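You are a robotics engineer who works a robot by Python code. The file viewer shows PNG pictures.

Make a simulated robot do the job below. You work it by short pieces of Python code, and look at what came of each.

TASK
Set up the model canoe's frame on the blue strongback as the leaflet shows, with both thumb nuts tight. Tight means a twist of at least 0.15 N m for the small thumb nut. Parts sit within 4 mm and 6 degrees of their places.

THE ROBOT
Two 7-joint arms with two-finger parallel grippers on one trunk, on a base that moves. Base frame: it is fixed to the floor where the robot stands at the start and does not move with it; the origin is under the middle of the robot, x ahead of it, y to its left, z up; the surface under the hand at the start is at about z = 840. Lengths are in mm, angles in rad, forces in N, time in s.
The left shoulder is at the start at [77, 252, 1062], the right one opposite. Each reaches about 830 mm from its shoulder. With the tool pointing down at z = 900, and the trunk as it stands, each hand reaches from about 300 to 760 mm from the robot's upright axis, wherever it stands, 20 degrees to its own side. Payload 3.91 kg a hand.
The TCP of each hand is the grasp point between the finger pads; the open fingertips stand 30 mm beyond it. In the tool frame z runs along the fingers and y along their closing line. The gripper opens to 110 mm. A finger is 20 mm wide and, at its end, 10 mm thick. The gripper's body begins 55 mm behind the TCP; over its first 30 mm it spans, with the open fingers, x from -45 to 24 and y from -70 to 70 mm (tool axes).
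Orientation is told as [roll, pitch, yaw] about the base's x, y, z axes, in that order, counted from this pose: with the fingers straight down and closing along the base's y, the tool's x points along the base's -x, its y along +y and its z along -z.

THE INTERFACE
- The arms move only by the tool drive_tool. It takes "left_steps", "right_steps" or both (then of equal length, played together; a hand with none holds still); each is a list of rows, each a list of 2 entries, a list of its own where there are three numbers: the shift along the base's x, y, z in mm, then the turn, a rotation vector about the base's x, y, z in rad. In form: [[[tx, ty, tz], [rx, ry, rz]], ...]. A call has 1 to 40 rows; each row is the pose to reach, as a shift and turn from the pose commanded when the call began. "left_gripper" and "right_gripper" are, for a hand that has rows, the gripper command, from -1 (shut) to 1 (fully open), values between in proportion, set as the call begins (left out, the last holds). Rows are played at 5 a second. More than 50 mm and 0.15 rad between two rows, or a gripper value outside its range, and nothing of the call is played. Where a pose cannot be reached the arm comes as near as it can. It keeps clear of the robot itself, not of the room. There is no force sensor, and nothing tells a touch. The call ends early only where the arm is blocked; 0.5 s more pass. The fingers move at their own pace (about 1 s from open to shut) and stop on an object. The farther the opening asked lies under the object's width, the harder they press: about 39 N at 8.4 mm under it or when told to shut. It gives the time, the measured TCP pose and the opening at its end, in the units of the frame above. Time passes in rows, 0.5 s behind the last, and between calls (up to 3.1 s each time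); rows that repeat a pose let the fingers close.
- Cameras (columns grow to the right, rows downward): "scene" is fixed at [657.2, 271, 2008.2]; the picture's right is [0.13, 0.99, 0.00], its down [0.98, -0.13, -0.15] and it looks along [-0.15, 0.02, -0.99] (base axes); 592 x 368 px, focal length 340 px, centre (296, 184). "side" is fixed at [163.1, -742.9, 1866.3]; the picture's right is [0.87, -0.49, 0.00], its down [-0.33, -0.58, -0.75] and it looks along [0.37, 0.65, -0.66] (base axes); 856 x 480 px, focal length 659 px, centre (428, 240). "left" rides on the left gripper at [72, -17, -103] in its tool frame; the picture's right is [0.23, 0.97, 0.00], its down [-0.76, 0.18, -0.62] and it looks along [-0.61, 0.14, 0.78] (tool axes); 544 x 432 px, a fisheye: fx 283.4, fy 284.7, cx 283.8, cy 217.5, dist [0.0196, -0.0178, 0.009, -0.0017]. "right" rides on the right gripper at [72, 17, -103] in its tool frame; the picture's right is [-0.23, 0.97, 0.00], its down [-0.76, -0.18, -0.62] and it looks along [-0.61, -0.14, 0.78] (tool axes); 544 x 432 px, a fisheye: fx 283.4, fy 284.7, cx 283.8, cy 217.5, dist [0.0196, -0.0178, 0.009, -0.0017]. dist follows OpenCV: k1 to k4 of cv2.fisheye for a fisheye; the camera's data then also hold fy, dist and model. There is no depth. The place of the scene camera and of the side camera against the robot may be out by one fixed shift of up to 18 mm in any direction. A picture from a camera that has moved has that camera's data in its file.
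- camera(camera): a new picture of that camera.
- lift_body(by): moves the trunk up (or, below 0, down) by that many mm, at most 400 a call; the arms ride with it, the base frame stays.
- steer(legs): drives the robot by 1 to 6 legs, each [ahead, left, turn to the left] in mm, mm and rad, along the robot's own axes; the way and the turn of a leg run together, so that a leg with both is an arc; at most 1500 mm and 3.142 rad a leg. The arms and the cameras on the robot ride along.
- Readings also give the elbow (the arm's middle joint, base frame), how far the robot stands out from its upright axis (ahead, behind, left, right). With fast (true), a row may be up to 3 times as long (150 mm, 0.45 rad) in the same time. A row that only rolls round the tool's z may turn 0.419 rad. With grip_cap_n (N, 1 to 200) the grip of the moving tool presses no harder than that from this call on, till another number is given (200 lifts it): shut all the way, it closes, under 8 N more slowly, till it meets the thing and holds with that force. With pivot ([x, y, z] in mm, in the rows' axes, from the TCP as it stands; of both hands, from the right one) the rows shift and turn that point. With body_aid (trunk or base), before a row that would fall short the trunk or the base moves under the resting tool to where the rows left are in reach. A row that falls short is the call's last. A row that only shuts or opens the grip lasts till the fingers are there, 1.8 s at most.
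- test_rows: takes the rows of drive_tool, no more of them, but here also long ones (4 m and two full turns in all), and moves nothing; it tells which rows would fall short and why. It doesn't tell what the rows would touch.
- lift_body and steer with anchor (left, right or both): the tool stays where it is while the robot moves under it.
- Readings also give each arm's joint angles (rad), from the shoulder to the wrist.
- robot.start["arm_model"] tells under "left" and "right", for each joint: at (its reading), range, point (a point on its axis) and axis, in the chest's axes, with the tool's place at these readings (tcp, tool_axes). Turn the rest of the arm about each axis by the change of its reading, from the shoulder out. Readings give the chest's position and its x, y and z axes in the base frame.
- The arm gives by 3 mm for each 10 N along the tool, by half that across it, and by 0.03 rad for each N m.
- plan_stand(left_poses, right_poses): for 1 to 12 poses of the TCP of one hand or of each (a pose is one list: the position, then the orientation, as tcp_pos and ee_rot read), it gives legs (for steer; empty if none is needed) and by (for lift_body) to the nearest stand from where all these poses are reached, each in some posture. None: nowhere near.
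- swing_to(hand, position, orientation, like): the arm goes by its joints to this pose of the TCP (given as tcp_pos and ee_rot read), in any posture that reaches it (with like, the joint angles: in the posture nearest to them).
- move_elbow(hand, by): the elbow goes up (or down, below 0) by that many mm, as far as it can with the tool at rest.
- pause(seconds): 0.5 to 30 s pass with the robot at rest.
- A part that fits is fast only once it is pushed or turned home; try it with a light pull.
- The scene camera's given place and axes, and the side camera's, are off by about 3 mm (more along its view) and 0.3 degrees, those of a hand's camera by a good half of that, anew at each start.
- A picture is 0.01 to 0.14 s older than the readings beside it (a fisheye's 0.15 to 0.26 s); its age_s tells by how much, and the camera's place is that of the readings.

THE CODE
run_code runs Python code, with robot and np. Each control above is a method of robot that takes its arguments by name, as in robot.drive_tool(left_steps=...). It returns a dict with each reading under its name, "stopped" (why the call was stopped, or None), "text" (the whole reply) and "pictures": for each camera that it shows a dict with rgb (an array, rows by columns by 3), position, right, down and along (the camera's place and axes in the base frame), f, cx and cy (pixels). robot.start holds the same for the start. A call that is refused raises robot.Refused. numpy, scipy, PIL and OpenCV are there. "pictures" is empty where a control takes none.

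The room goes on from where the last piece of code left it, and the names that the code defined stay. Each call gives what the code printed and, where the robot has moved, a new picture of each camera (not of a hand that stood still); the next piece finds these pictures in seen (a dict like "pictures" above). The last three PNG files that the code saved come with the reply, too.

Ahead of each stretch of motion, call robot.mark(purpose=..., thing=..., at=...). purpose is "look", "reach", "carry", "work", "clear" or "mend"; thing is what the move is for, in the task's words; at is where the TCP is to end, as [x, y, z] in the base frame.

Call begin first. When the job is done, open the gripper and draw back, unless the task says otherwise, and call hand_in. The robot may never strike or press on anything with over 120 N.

Request:
begin()

```text
The code runs in /workdir/runs/start0.
t: 0.0
left_tcp_pos: [368.9, 336.8, 1124.9]
left_ee_rot: [-0.001, 0.001, 0.0]
left_opening: 110.2
left_joint angles: [0.483, 2.204, 0.562, 2.002, 2.332, -1.651, 0.675]
left_elbow: [117.7, 511.3, 1268.6]
right_tcp_pos: [426.8, -68.4, 1092.2]
right_ee_rot: [0.0, 0.0, 0.0]
right_opening: 109.9
right_joint angles: [2.424, 0.379, -1.232, 1.768, -1.196, 1.936, -1.635]
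right_elbow: [379.0, -349.4, 1165.2]
trunk travel left (down, up): [-325.0, 189.0]
robot x, y, heading: [-1.7, -1.2, 0.003]
stands out: [478.0, 311.0, 592.0, 417.0]
chest position: [60.8, 0.3, 1072.8]
chest axes: [[0.8457, 0.0, -0.5337], [0.0, 1.0, 0.0], [0.5337, 0.0, 0.8457]]
at 0 s; pictures: scene, right, left, side
```

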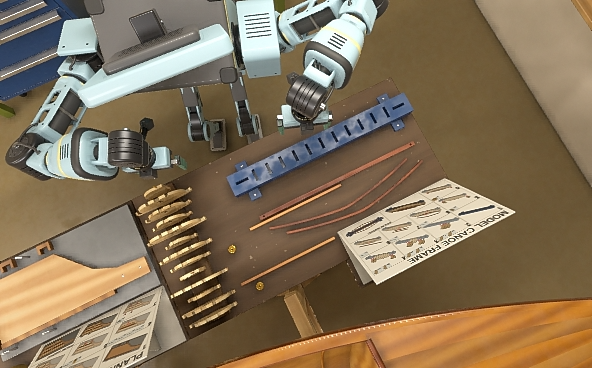

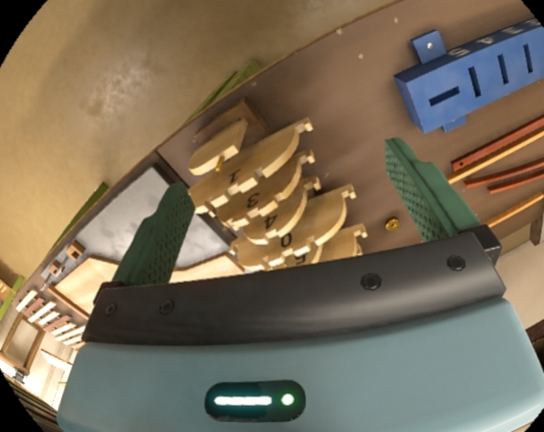

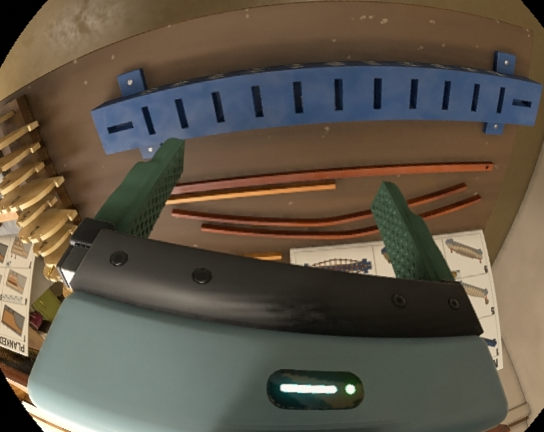

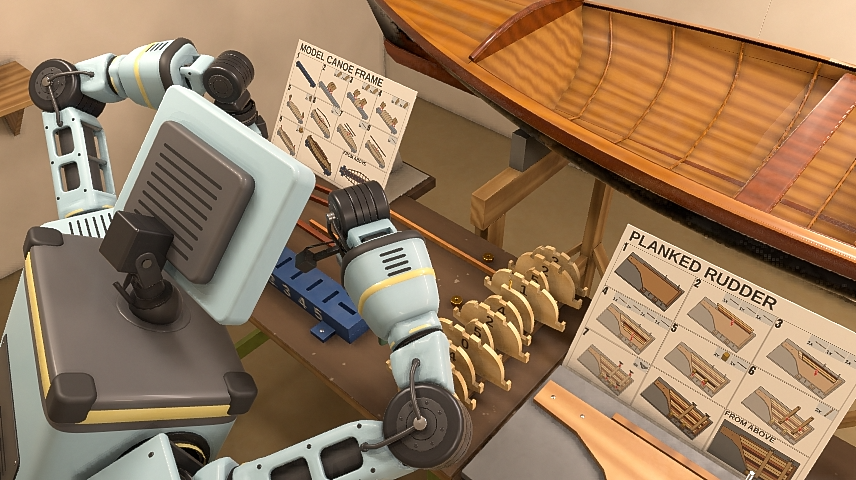

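```python
from PIL import Image
import cv2, json
S=robot.start
print(S.keys())
for k,v in S['pictures'].items():
    print(k,{a:(b if a!='rgb' else b.shape) for a,b in v.items()})
print(S['arm_model'])
def up(img,box,s,name):
    x0,y0,x1,y1=box
    im=Image.fromarray(img[y0:y1,x0:x1]).resize((int((x1-x0)*s),int((y1-y0)*s)),Image.LANCZOS); im.save(name); return im
P=S['pictures']
up(P['side']['rgb'],(260,30,430,200),7,'a.png')
im=up(P['scene']['rgb'],(325,165,525,295),7,'b.png'); im.rotate(180).save('b.png')
up(P['scene']['rgb'],(120,70,440,340),4,'c.png')
```

```text
dict_keys(['stopped', 'text', 't', 'left_tcp_pos', 'left_ee_rot', 'left_opening', 'left_joint angles', 'left_elbow', 'right_tcp_pos', 'right_ee_rot', 'right_opening', 'right_joint angles', 'right_elbow', 'trunk travel left (down, up)', 'robot x, y, heading', 'stands out', 'chest position', 'chest axes', 'pictures', 'arm_model'])
scene {'position': array([ 657.2,  271. , 2008.2]), 'right': array([0.1298, 0.9915, 0.    ]), 'down': array([ 0.9805, -0.1283, -0.149 ]), 'along': array([-0.1478,  0.0193, -0.9888]), 'f': 340.1, 'cx': 296.0, 'cy': 184.0, 'age_s': 0.04, 'rgb': (368, 592, 3)}
right {'position': array([ 354.4,  -51.4, 1197. ]), 'right': array([2.282e-01, 9.736e-01, 3.000e-04]), 'down': array([ 0.7616, -0.1787,  0.623 ]), 'along': array([ 0.6066, -0.1419, -0.7822]), 'f': 283.4, 'cx': 283.8, 'cy': 217.5, 'fy': 284.7, 'dist': array([ 0.0196, -0.0178,  0.009 , -0.0017]), 'model': 'fisheye', 'age_s': 0.206, 'rgb': (432, 544, 3)}
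left {'position': array([ 297.6,  319.5, 1227.8]), 'right': array([-0.2277,  0.9737, -0.001 ]), 'down': array([0.7606, 0.1785, 0.6242]), 'along': array([ 0.6079,  0.1415, -0.7813]), 'f': 283.4, 'cx': 283.8, 'cy': 217.5, 'fy': 284.7, 'dist': array([ 0.0196, -0.0178,  0.009 , -0.0017]), 'model': 'fisheye', 'age_s': 0.18, 'rgb': (432, 544, 3)}
side {'position': array([ 163.1, -742.9, 1866.3]), 'right': array([ 0.8716, -0.4901,  0.    ]), 'down': array([-0.3256, -0.579 , -0.7475]), 'along': array([ 0.3664,  0.6516, -0.6643]), 'f': 659.4, 'cx': 428.0, 'cy': 240.0, 'age_s': 0.042, 'rgb': (480, 856, 3)}
{'left': {'at': [0.48346, 2.20522, 0.56182, 2.00242, 2.33176, -1.65108, 0.67614], 'range': [[-1.15192, 2.96706], [-0.40143, 2.56563], [-2.56563, 2.56563], [0.03491, 2.51327], [-2.86234, 2.86234], [-2.00713, 2.00713], [-3.00197, 3.00197]], 'point': [[20.0, 182.0, 0.0], [20.0, 252.0, 0.0], [-7.5, 332.4, 52.4], [-55.2, 510.6, 197.8], [4.6, 467.2, 269.3], [133.0, 337.0, 370.2], [162.4, 337.0, 323.7]], 'axis': [[0.0, -1.0, 0.0], [0.8854, 0.0, 0.4649], [0.2755, -0.8054, -0.5248], [0.7885, 0.5016, -0.3559], [-0.6147, 0.6237, -0.4828], [-0.5291, -0.7801, -0.334], [-0.5338, -0.0001, 0.8456]], 'slides': [False, False, False, False, False, False, False], 'tcp': [234.5, 337.0, 209.5], 'tool_axes': [[-0.8456, 0.0, -0.5338], [0.0, 1.0, 0.0], [0.5338, 0.0001, -0.8456]]}, 'right': {'at': [2.42444, 0.37909, -1.2329, 1.76732, -1.19503, 1.93627, -1.6359], 'range': [[-1.15192, 2.96706], [-0.40143, 2.56563], [-2.56563, 2.56563], [0.03491, 2.51327], [-2.86234, 2.86234], [-2.00713, 2.00713], [-3.00197, 3.00197]], 'point': [[20.0, -182.0, 0.0], [20.0, -252.0, 0.0], [81.0, -288.9, 69.9], [222.6, -348.8, 247.4], [226.8, -263.0, 303.8], [197.7, -68.3, 373.8], [227.0, -68.3, 327.3]], 'axis': [[0.0, -1.0, 0.0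], [0.7537, 0.0, -0.6573], [0.6106, -0.37, 0.7002], [-0.7917, -0.308, 0.5277], [-0.1393, 0.9319, 0.335], [-0.8439, 0.0653, -0.5325], [0.5337, 0.0002, -0.8457]], 'slides': [False, False, False, False, False, False, False], 'tcp': [299.1, -68.3, 213.1], 'tool_axes': [[-0.8457, 0.0002, -0.5337], [0.0, 1.0, 0.0003], [0.5337, 0.0002, -0.8457]]}}
at 0 s; pictures: a.png, b.png, c.png
```

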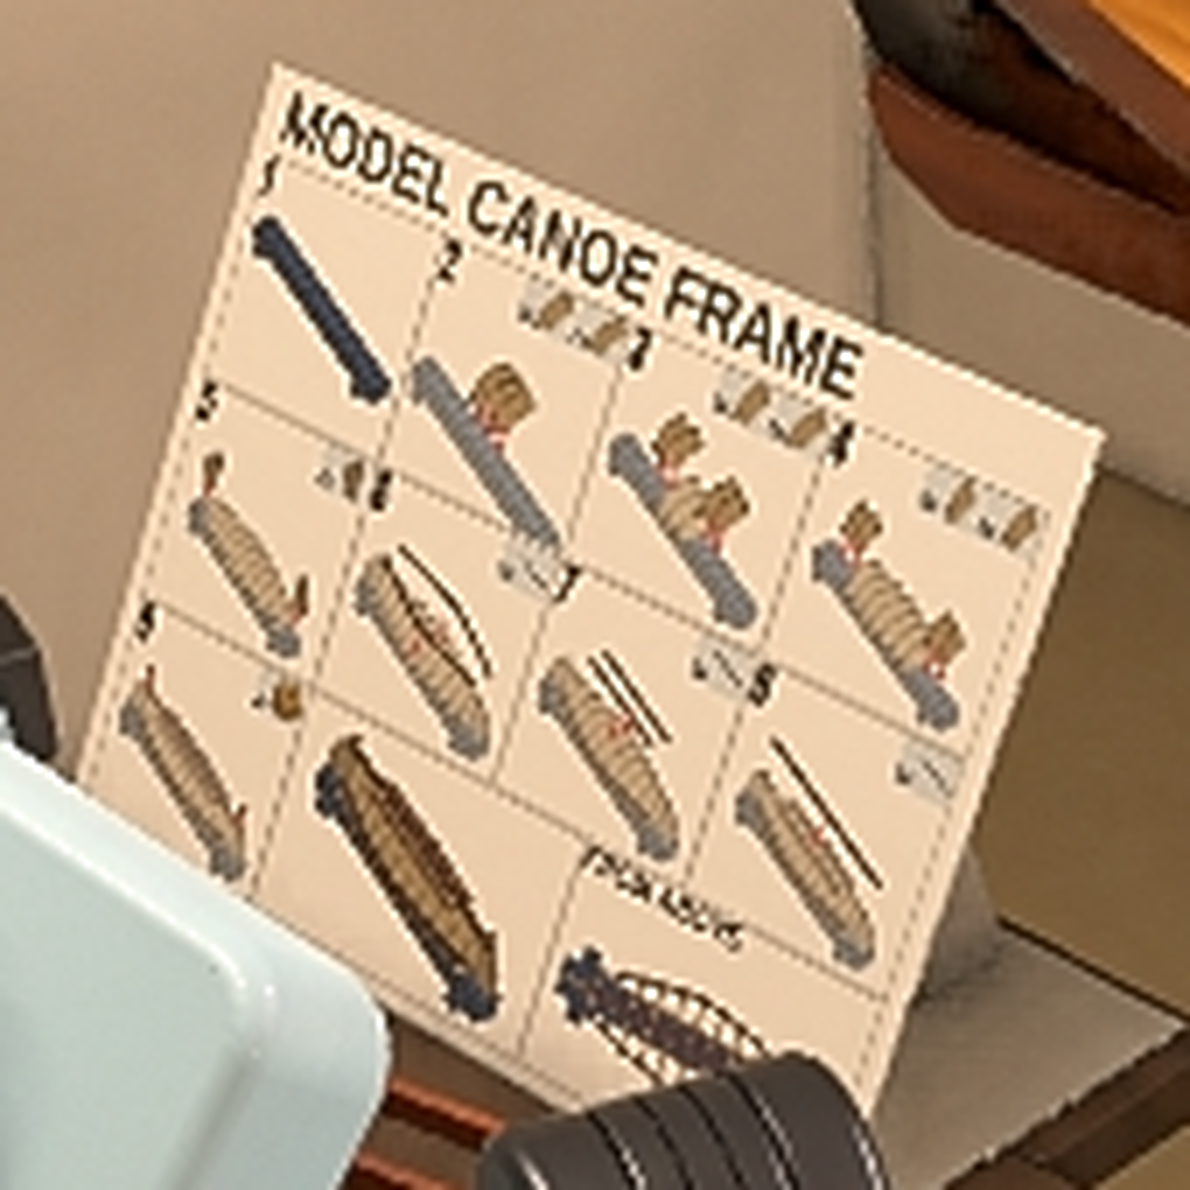

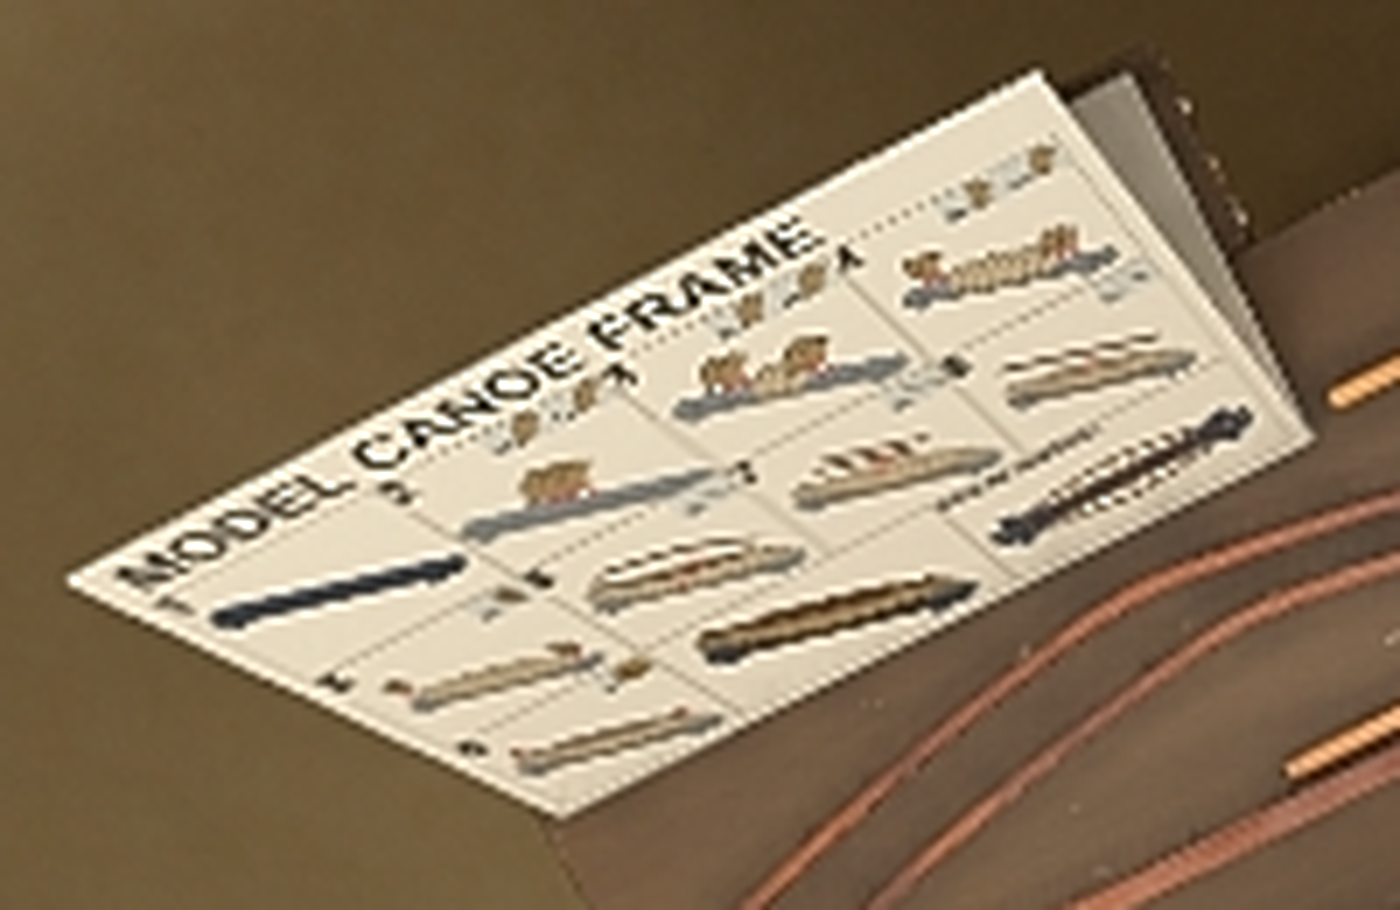

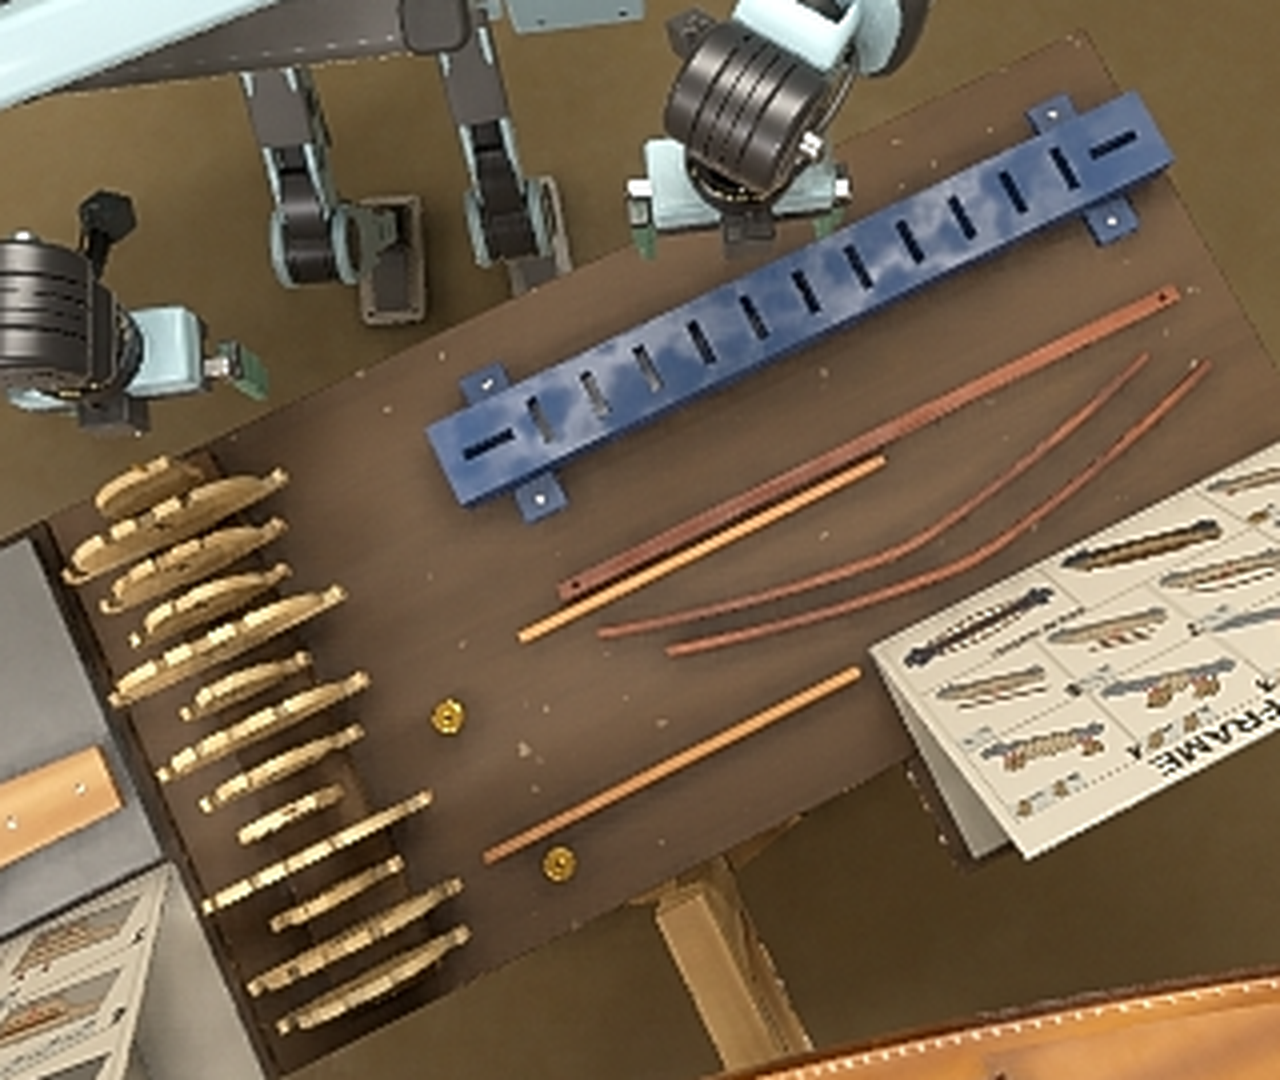

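```python
from scipy.spatial.transform import Rotation as Rot
def proj(c,X):
    X=np.asarray(X,float); d=X-c['position']
    x=d@c['right']; y=d@c['down']; z=d@c['along']
    if c.get('model')=='fisheye':
        r=np.hypot(x,y); th=np.arctan2(r,z); k=c['dist']
        thd=th*(1+k[0]*th**2+k[1]*th**4+k[2]*th**6+k[3]*th**8)
        s=thd/np.maximum(r,1e-9)
        return np.stack([c['cx']+c['f']*x*s,c['cy']+c['fy']*y*s],-1)
    return np.stack([c['cx']+c['f']*x/z,c['cy']+c['f']*y/z],-1)
def ray(c,uv):
    u,v=uv
    if c.get('model')=='fisheye':
        a=(u-c['cx'])/c['f']; b=(v-c['cy'])/c['fy']; thd=np.hypot(a,b); th=thd; k=c['dist']
        for i in range(20):
            th=thd/(1+k[0]*th**2+k[1]*th**4+k[2]*th**6+k[3]*th**8)
        s=np.sin(th)/max(thd,1e-9); d=a*s*c['right']+b*s*c['down']+np.cos(th)*c['along']
    else:
        d=(u-c['cx'])/c['f']*c['right']+(v-c['cy'])/c['f']*c['down']+c['along']
    return d/np.linalg.norm(d)
def hit(c,uv,z):
    d=ray(c,uv); t=(z-c['position'][2])/d[2]; return c['position']+t*d
def tri(obs):
    A=np.zeros((3,3)); b=np.zeros(3)
    for c,uv in obs:
        d=ray(c,uv); M=np.eye(3)-np.outer(d,d); A+=M; b+=M@c['position']
    X=np.linalg.solve(A,b)
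    return X,[np.round(proj(c,X)-uv,1) for c,uv in obs]
def avg(cam,n=8):
    ps=[robot.camera(camera=cam)['pictures'][cam] for i in range(n)]
    c=dict(ps[-1]); c['rgb']=np.mean([p['rgb'].astype(float) for p in ps],0).round().astype(np.uint8)
    return c
A0={k:avg(k,8) for k in ['scene','side','left','right']}
print(robot.camera(camera='scene')['text'])
up(A0['left']['rgb'],(0,0,544,300),3,'a.png')
up(A0['right']['rgb'],(150,20,544,290),4,'b.png')
up(A0['side']['rgb'],(260,190,600,420),4.5,'c.png')
```

```text
taken
at 0 s; pictures: a.png, b.png, c.png
```

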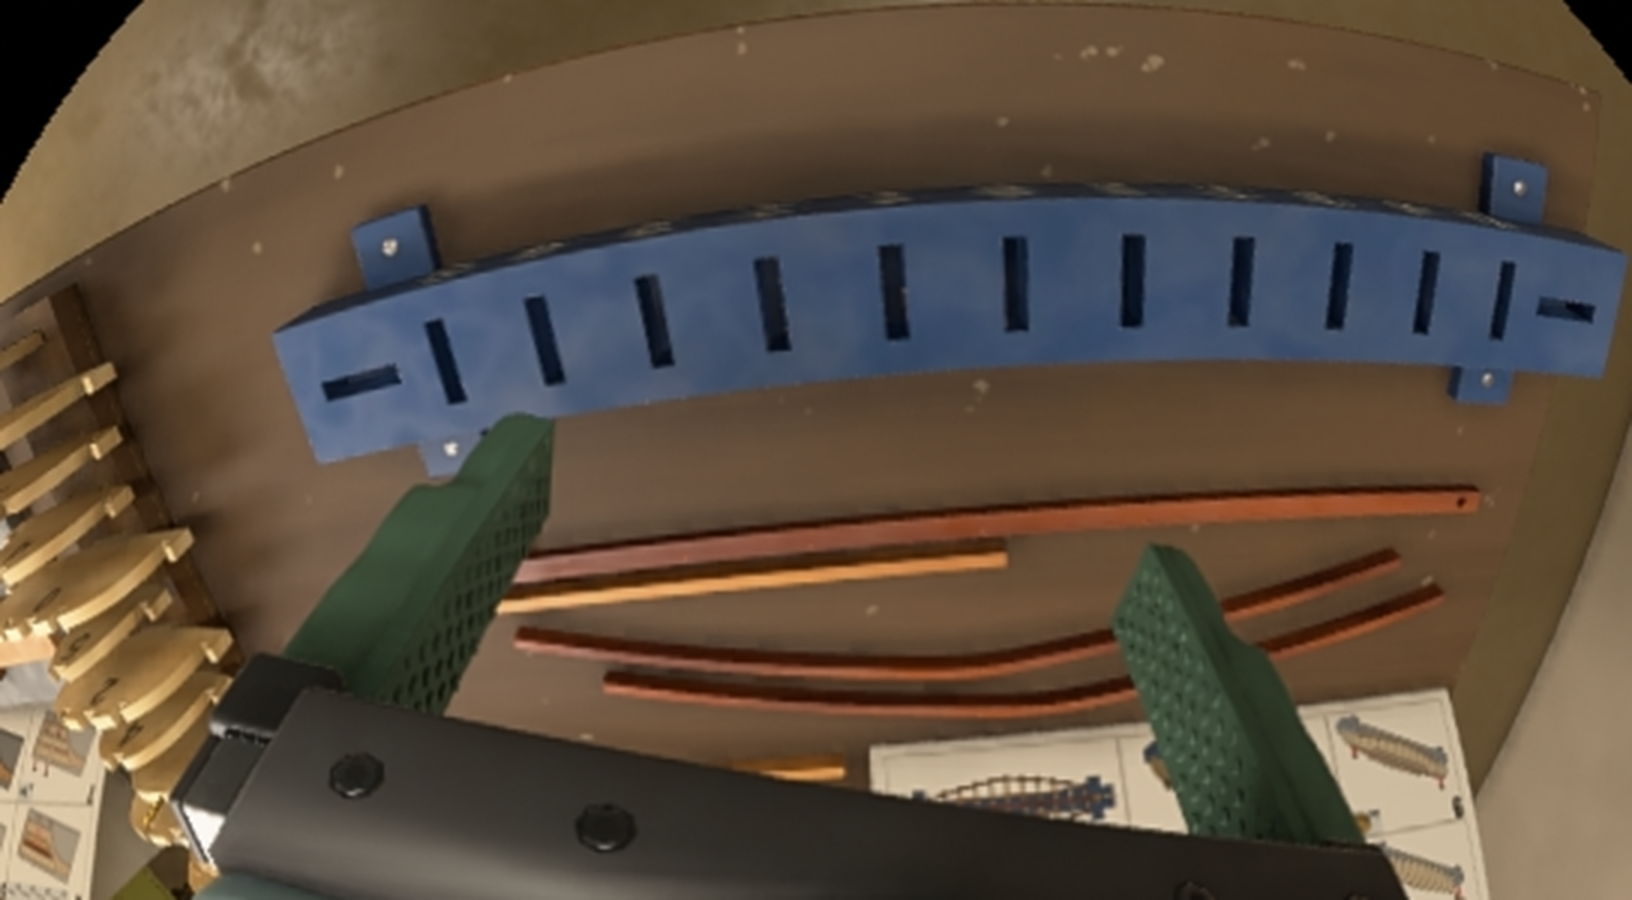

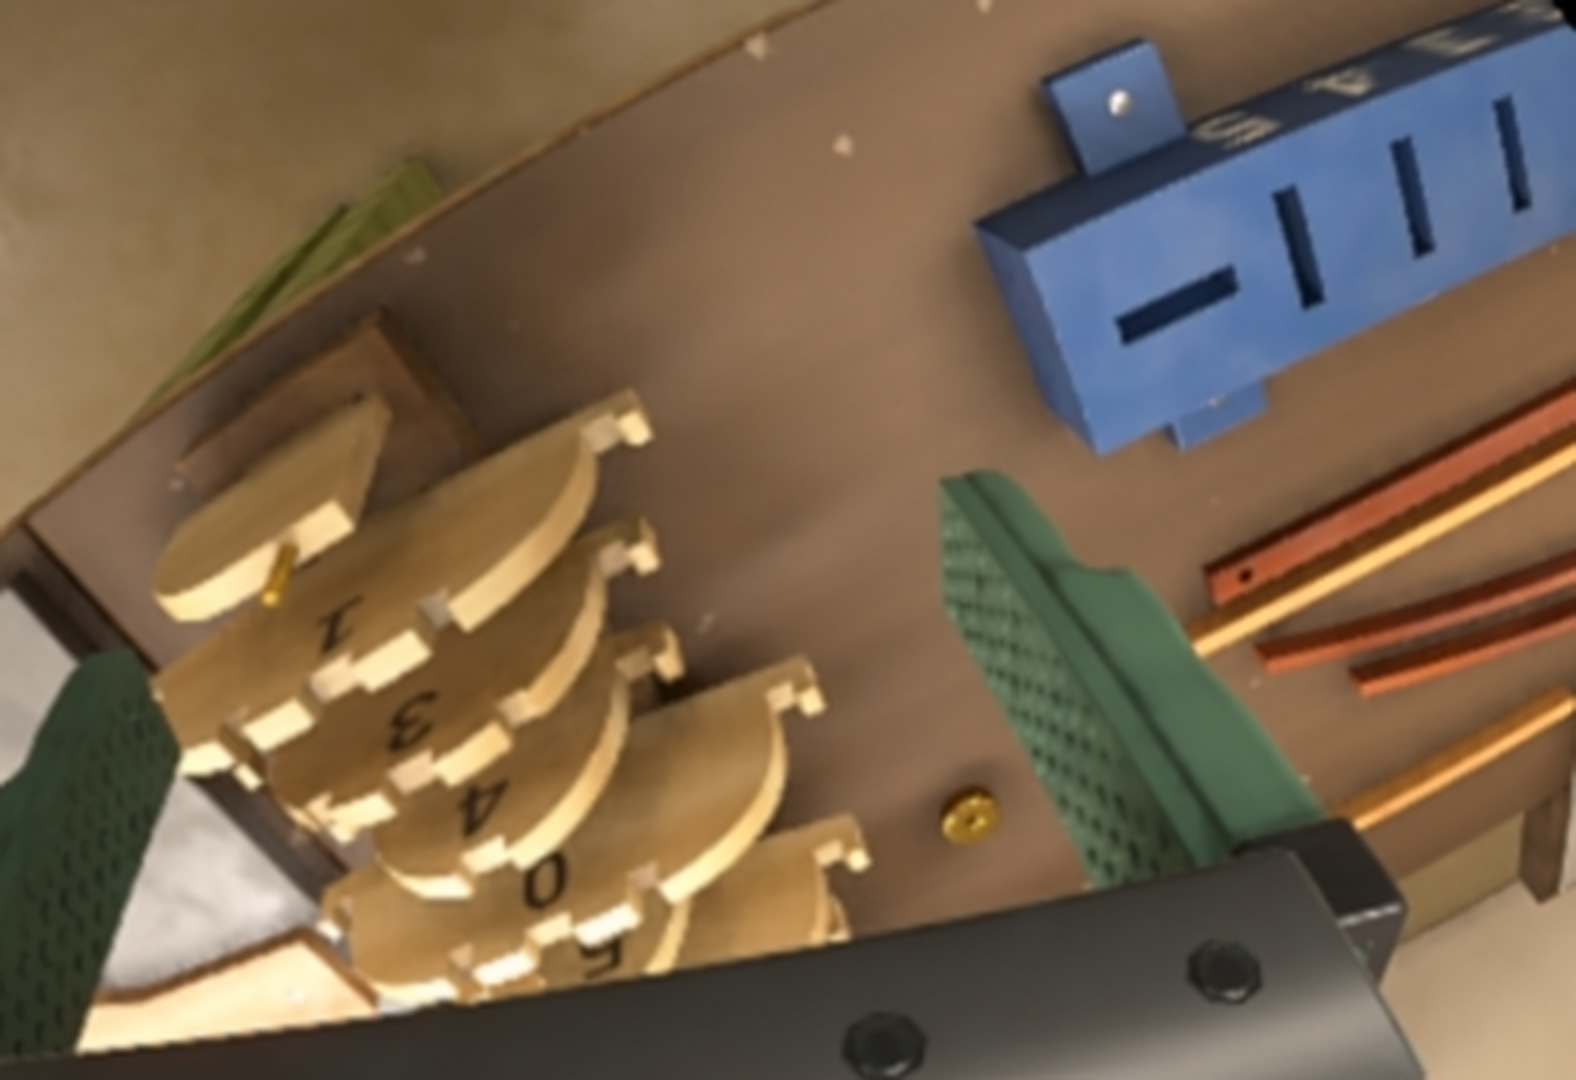

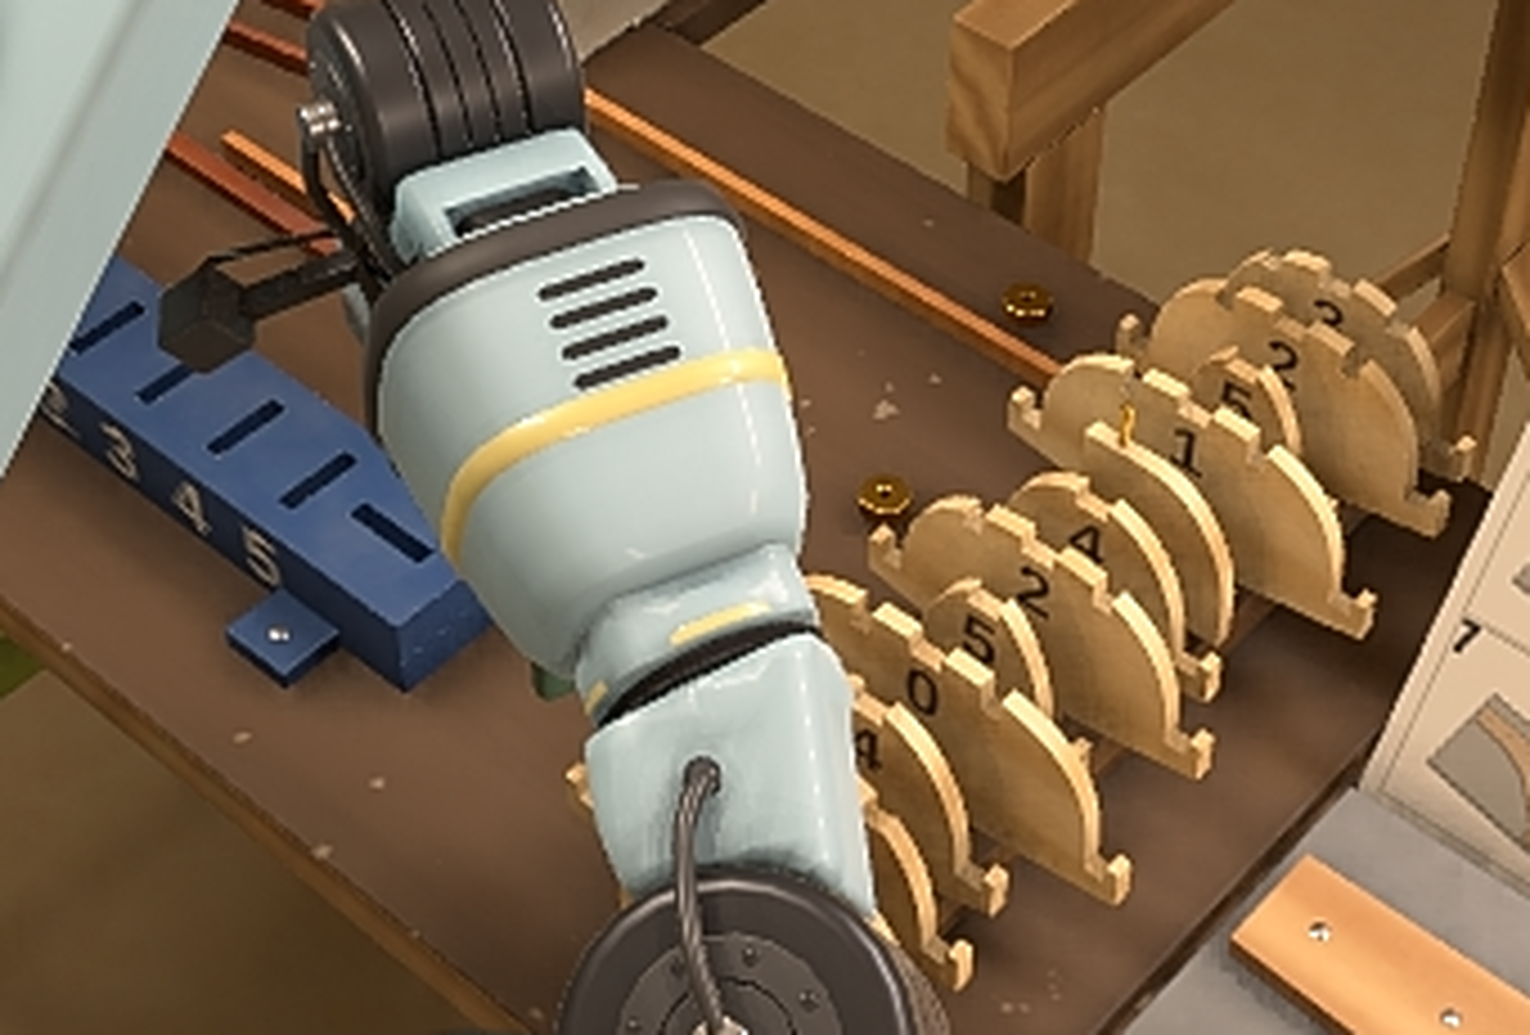

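```python
np.set_printoptions(precision=2,suppress=True,linewidth=160)
L=lambda X,Y:(A0['left'],np.array([X/3,Y/3]))
R=lambda X,Y:(A0['right'],np.array([X/4+150,Y/4+20]))
Sc=lambda X,Y:(A0['scene'],np.array([X/4+120,Y/4+70]))
Sd=lambda X,Y:(A0['side'],np.array([X/4.5+260,Y/4.5+190]))
pts={'stemslotR':[L(361,383),R(1178,305),Sc(488,444),Sd(393,532)],
'slot5R':[L(446,361),R(1298,247),Sc(540,418),Sd(319,480)],
'slot4R':[L(545,340),R(1413,197),Sc(595,393),Sd(246,426)],
'slot3R':[L(655,321),R(1512,155),Sc(648,367)],
'screw':[L(390,246),R(1120,102),Sc(487,385),Sd(279,634)],
'cornerNear':[L(275,332),R(1027,252),Sc(427,430),Sd(402,625)],
'cornerFar':[L(320,463),R(1101,456),Sc(464,506)],
}
for k,o in pts.items():
    print(k,'LR',*tri(o[:2]),' all',*tri(o))
print('nut',*tri([R(970,815),Sc(448,717),Sd(884,497)]))
print('nut2',*tri([Sc(558,864),Sd(1027,302)]))
print('keel hole',*tri([R(1245,577),Sc(577,584)]),*tri([L(1461,502),Sc(1164,297)]))
for p in [(1520,188),(1487,380),(1566,310),(1503,300),(1015,284)]:
    print(p,hit(*L(*p),880))
```

```text
stemslotR LR [460.92 122.66 884.03] [array([ 0. , -0.3]), array([0.1, 0.3])]  all [459.63 119.45 886.48] [array([-2.7, -0.7]), array([-1.2,  0.1]), array([1.3, 0.9]), array([-1.3, -0.1])]
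slot5R LR [444.67 168.   884.01] [array([ 0. , -0.3]), array([0.1, 0.3])]  all [443.36 164.72 886.74] [array([-2.9, -0.8]), array([-0.8, -0.1]), array([1.2, 0.9]), array([-1.2, -0.1])]
slot4R LR [428.22 215.3  885.18] [array([ 0. , -0.1]), array([0. , 0.1])]  all [427.45 212.27 887.36] [array([-2.6, -0.5]), array([-0.6, -0.1]), array([1. , 0.6]), array([-1.1, -0.1])]
slot3R LR [412.42 262.4  885.01] [array([0., 0.]), array([-0., -0.])]  all [410.65 259.31 888.48] [array([-2.8, -0.9]), array([ 0.2, -0.8]), array([1. , 0.4])]
screw LR [402.39 121.77 852.02] [array([ 0. , -0.5]), array([0.2, 0.5])]  all [401.57 118.77 852.8 ] [array([-2., -1.]), array([-1.7,  0. ]), array([1.1, 0.7]), array([-1. , -0.6])]
cornerNear LR [440.08  72.88 882.87] [array([ 0. , -0.2]), array([0.1, 0.2])]  all [440.23  69.71 884.19] [array([-2.2,  0.1]), array([-2. ,  0.8]), array([1.3, 0.7]), array([-1.8,  0.2])]
cornerFar LR [507.74  95.03 884.37] [array([ 0. , -0.1]), array([0. , 0.1])]  all [506.37  93.24 886.32] [array([-1.6, -0.4]), array([-0.6, -0.1]), array([1. , 0.2])]
nut [676.35  55.27 854.62] [array([-1.7,  1.5]), array([0.6, 0.3]), array([-1.6,  0.2])]
nut2 [806.25 130.3  858.25] [array([-0.2,  0.6]), array([-0.9,  0.1])]
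keel hole [579.47 173.08 856.94] [array([-0.,  0.]), array([-0., -0.])] [397.6  710.24 853.18] [array([ 0.1, -0.1]), array([-0.1,  0. ])]
(1520, 188) [228.09 623.27 880.  ]
(1487, 380) [323.61 655.63 880.  ]
(1566, 310) [267.91 686.93 880.  ]
(1503, 300) [282.61 641.72 880.  ]
(1015, 284) [364.85 404.01 880.  ]
at 0 s; pictures: none, as the robot has not moved
```

```python
from PIL import ImageDraw
TA=np.radians(18.85); TO=np.array([364.5,404.3,0])
def RT(): return Rot.from_euler('z',TA).as_matrix()
def T2B(p): return np.asarray(p,float)@RT().T+TO
def B2T(p): return (np.asarray(p,float)-TO)@RT()
def rect(c,o,eu,ev,ur,vr,s,grid=10,name=None,lab=50):
    # plane through o (T frame), image right = eu, image down = ev
    us=np.arange(ur[0],ur[1],1/s)+0.5/s; vs=np.arange(vr[0],vr[1],1/s)+0.5/s
    U,V=np.meshgrid(us,vs)
    X=np.asarray(o,float)+U[...,None]*np.asarray(eu,float)+V[...,None]*np.asarray(ev,float)
    uv=proj(c,T2B(X)).astype(np.float32)
    off=0.0 if c.get('model')=='fisheye' else 0.5
    im=cv2.remap(c['rgb'],uv[...,0]-off,uv[...,1]-off,cv2.INTER_CUBIC)
    I=Image.fromarray(im); d=ImageDraw.Draw(I,'RGBA')
    if grid:
        for u in np.arange(np.ceil(ur[0]/grid)*grid,ur[1],grid):
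            x=(u-ur[0])*s; big=abs(u/lab-round(u/lab))<1e-6
            d.line([(x,0),(x,I.size[1])],fill=(255,255,255,90 if big else 30))
            if big: d.text((x+2,2),'%g'%u,fill=(255,255,0,255))
        for v in np.arange(np.ceil(vr[0]/grid)*grid,vr[1],grid):
            y=(v-vr[0])*s; big=abs(v/lab-round(v/lab))<1e-6
            d.line([(0,y),(I.size[0],y)],fill=(255,255,255,90 if big else 30))
            if big: d.text((2,y+2),'%g'%v,fill=(255,255,0,255))
    if name: I.save(name)
    return I
def top(c,z,yr,xr,s,**k): # right = +Y_T, down = +X_T
    return rect(c,[0,0,z],[0,1,0],[1,0,0],yr,xr,s,**k)
def vstack(ims,name):
    W=max(i.size[0] for i in ims); H=sum(i.size[1] for i in ims); I=Image.new('RGB',(W,H)); y=0
    for i in ims: I.paste(i,(0,y)); y+=i.size[1]
    I.save(name); return I
def hstack(ims,name):
    W=sum(i.size[0] for i in ims); H=max(i.size[1] for i in ims); I=Image.new('RGB',(W,H)); x=0
    for i in ims: I.paste(i,(x,0)); x+=i.size[0]
    I.save(name); return I
vstack([top(A0['left'],884.5,(-350,0),(-45,45),4.5),top(A0['left'],884.5,(0,350),(-45,45),4.5),top(A0['right'],884.5,(-350,0),(-45,45),4.5)],'a.png')
vstack([top(A0['scene'],884.5,(-350,0),(-45,45),4.5),top(A0['scene'],884.5,(0,350),(-45,45),4.5),top(A0['side'],884.5,(-350,0),(-45,45),4.5)],'b.png')
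top(A0['scene'],850,(-650,400),(-150,500),1.5,name='c.png',grid=50)
```

```text
at 0 s; pictures: a.png, b.png, c.png
```

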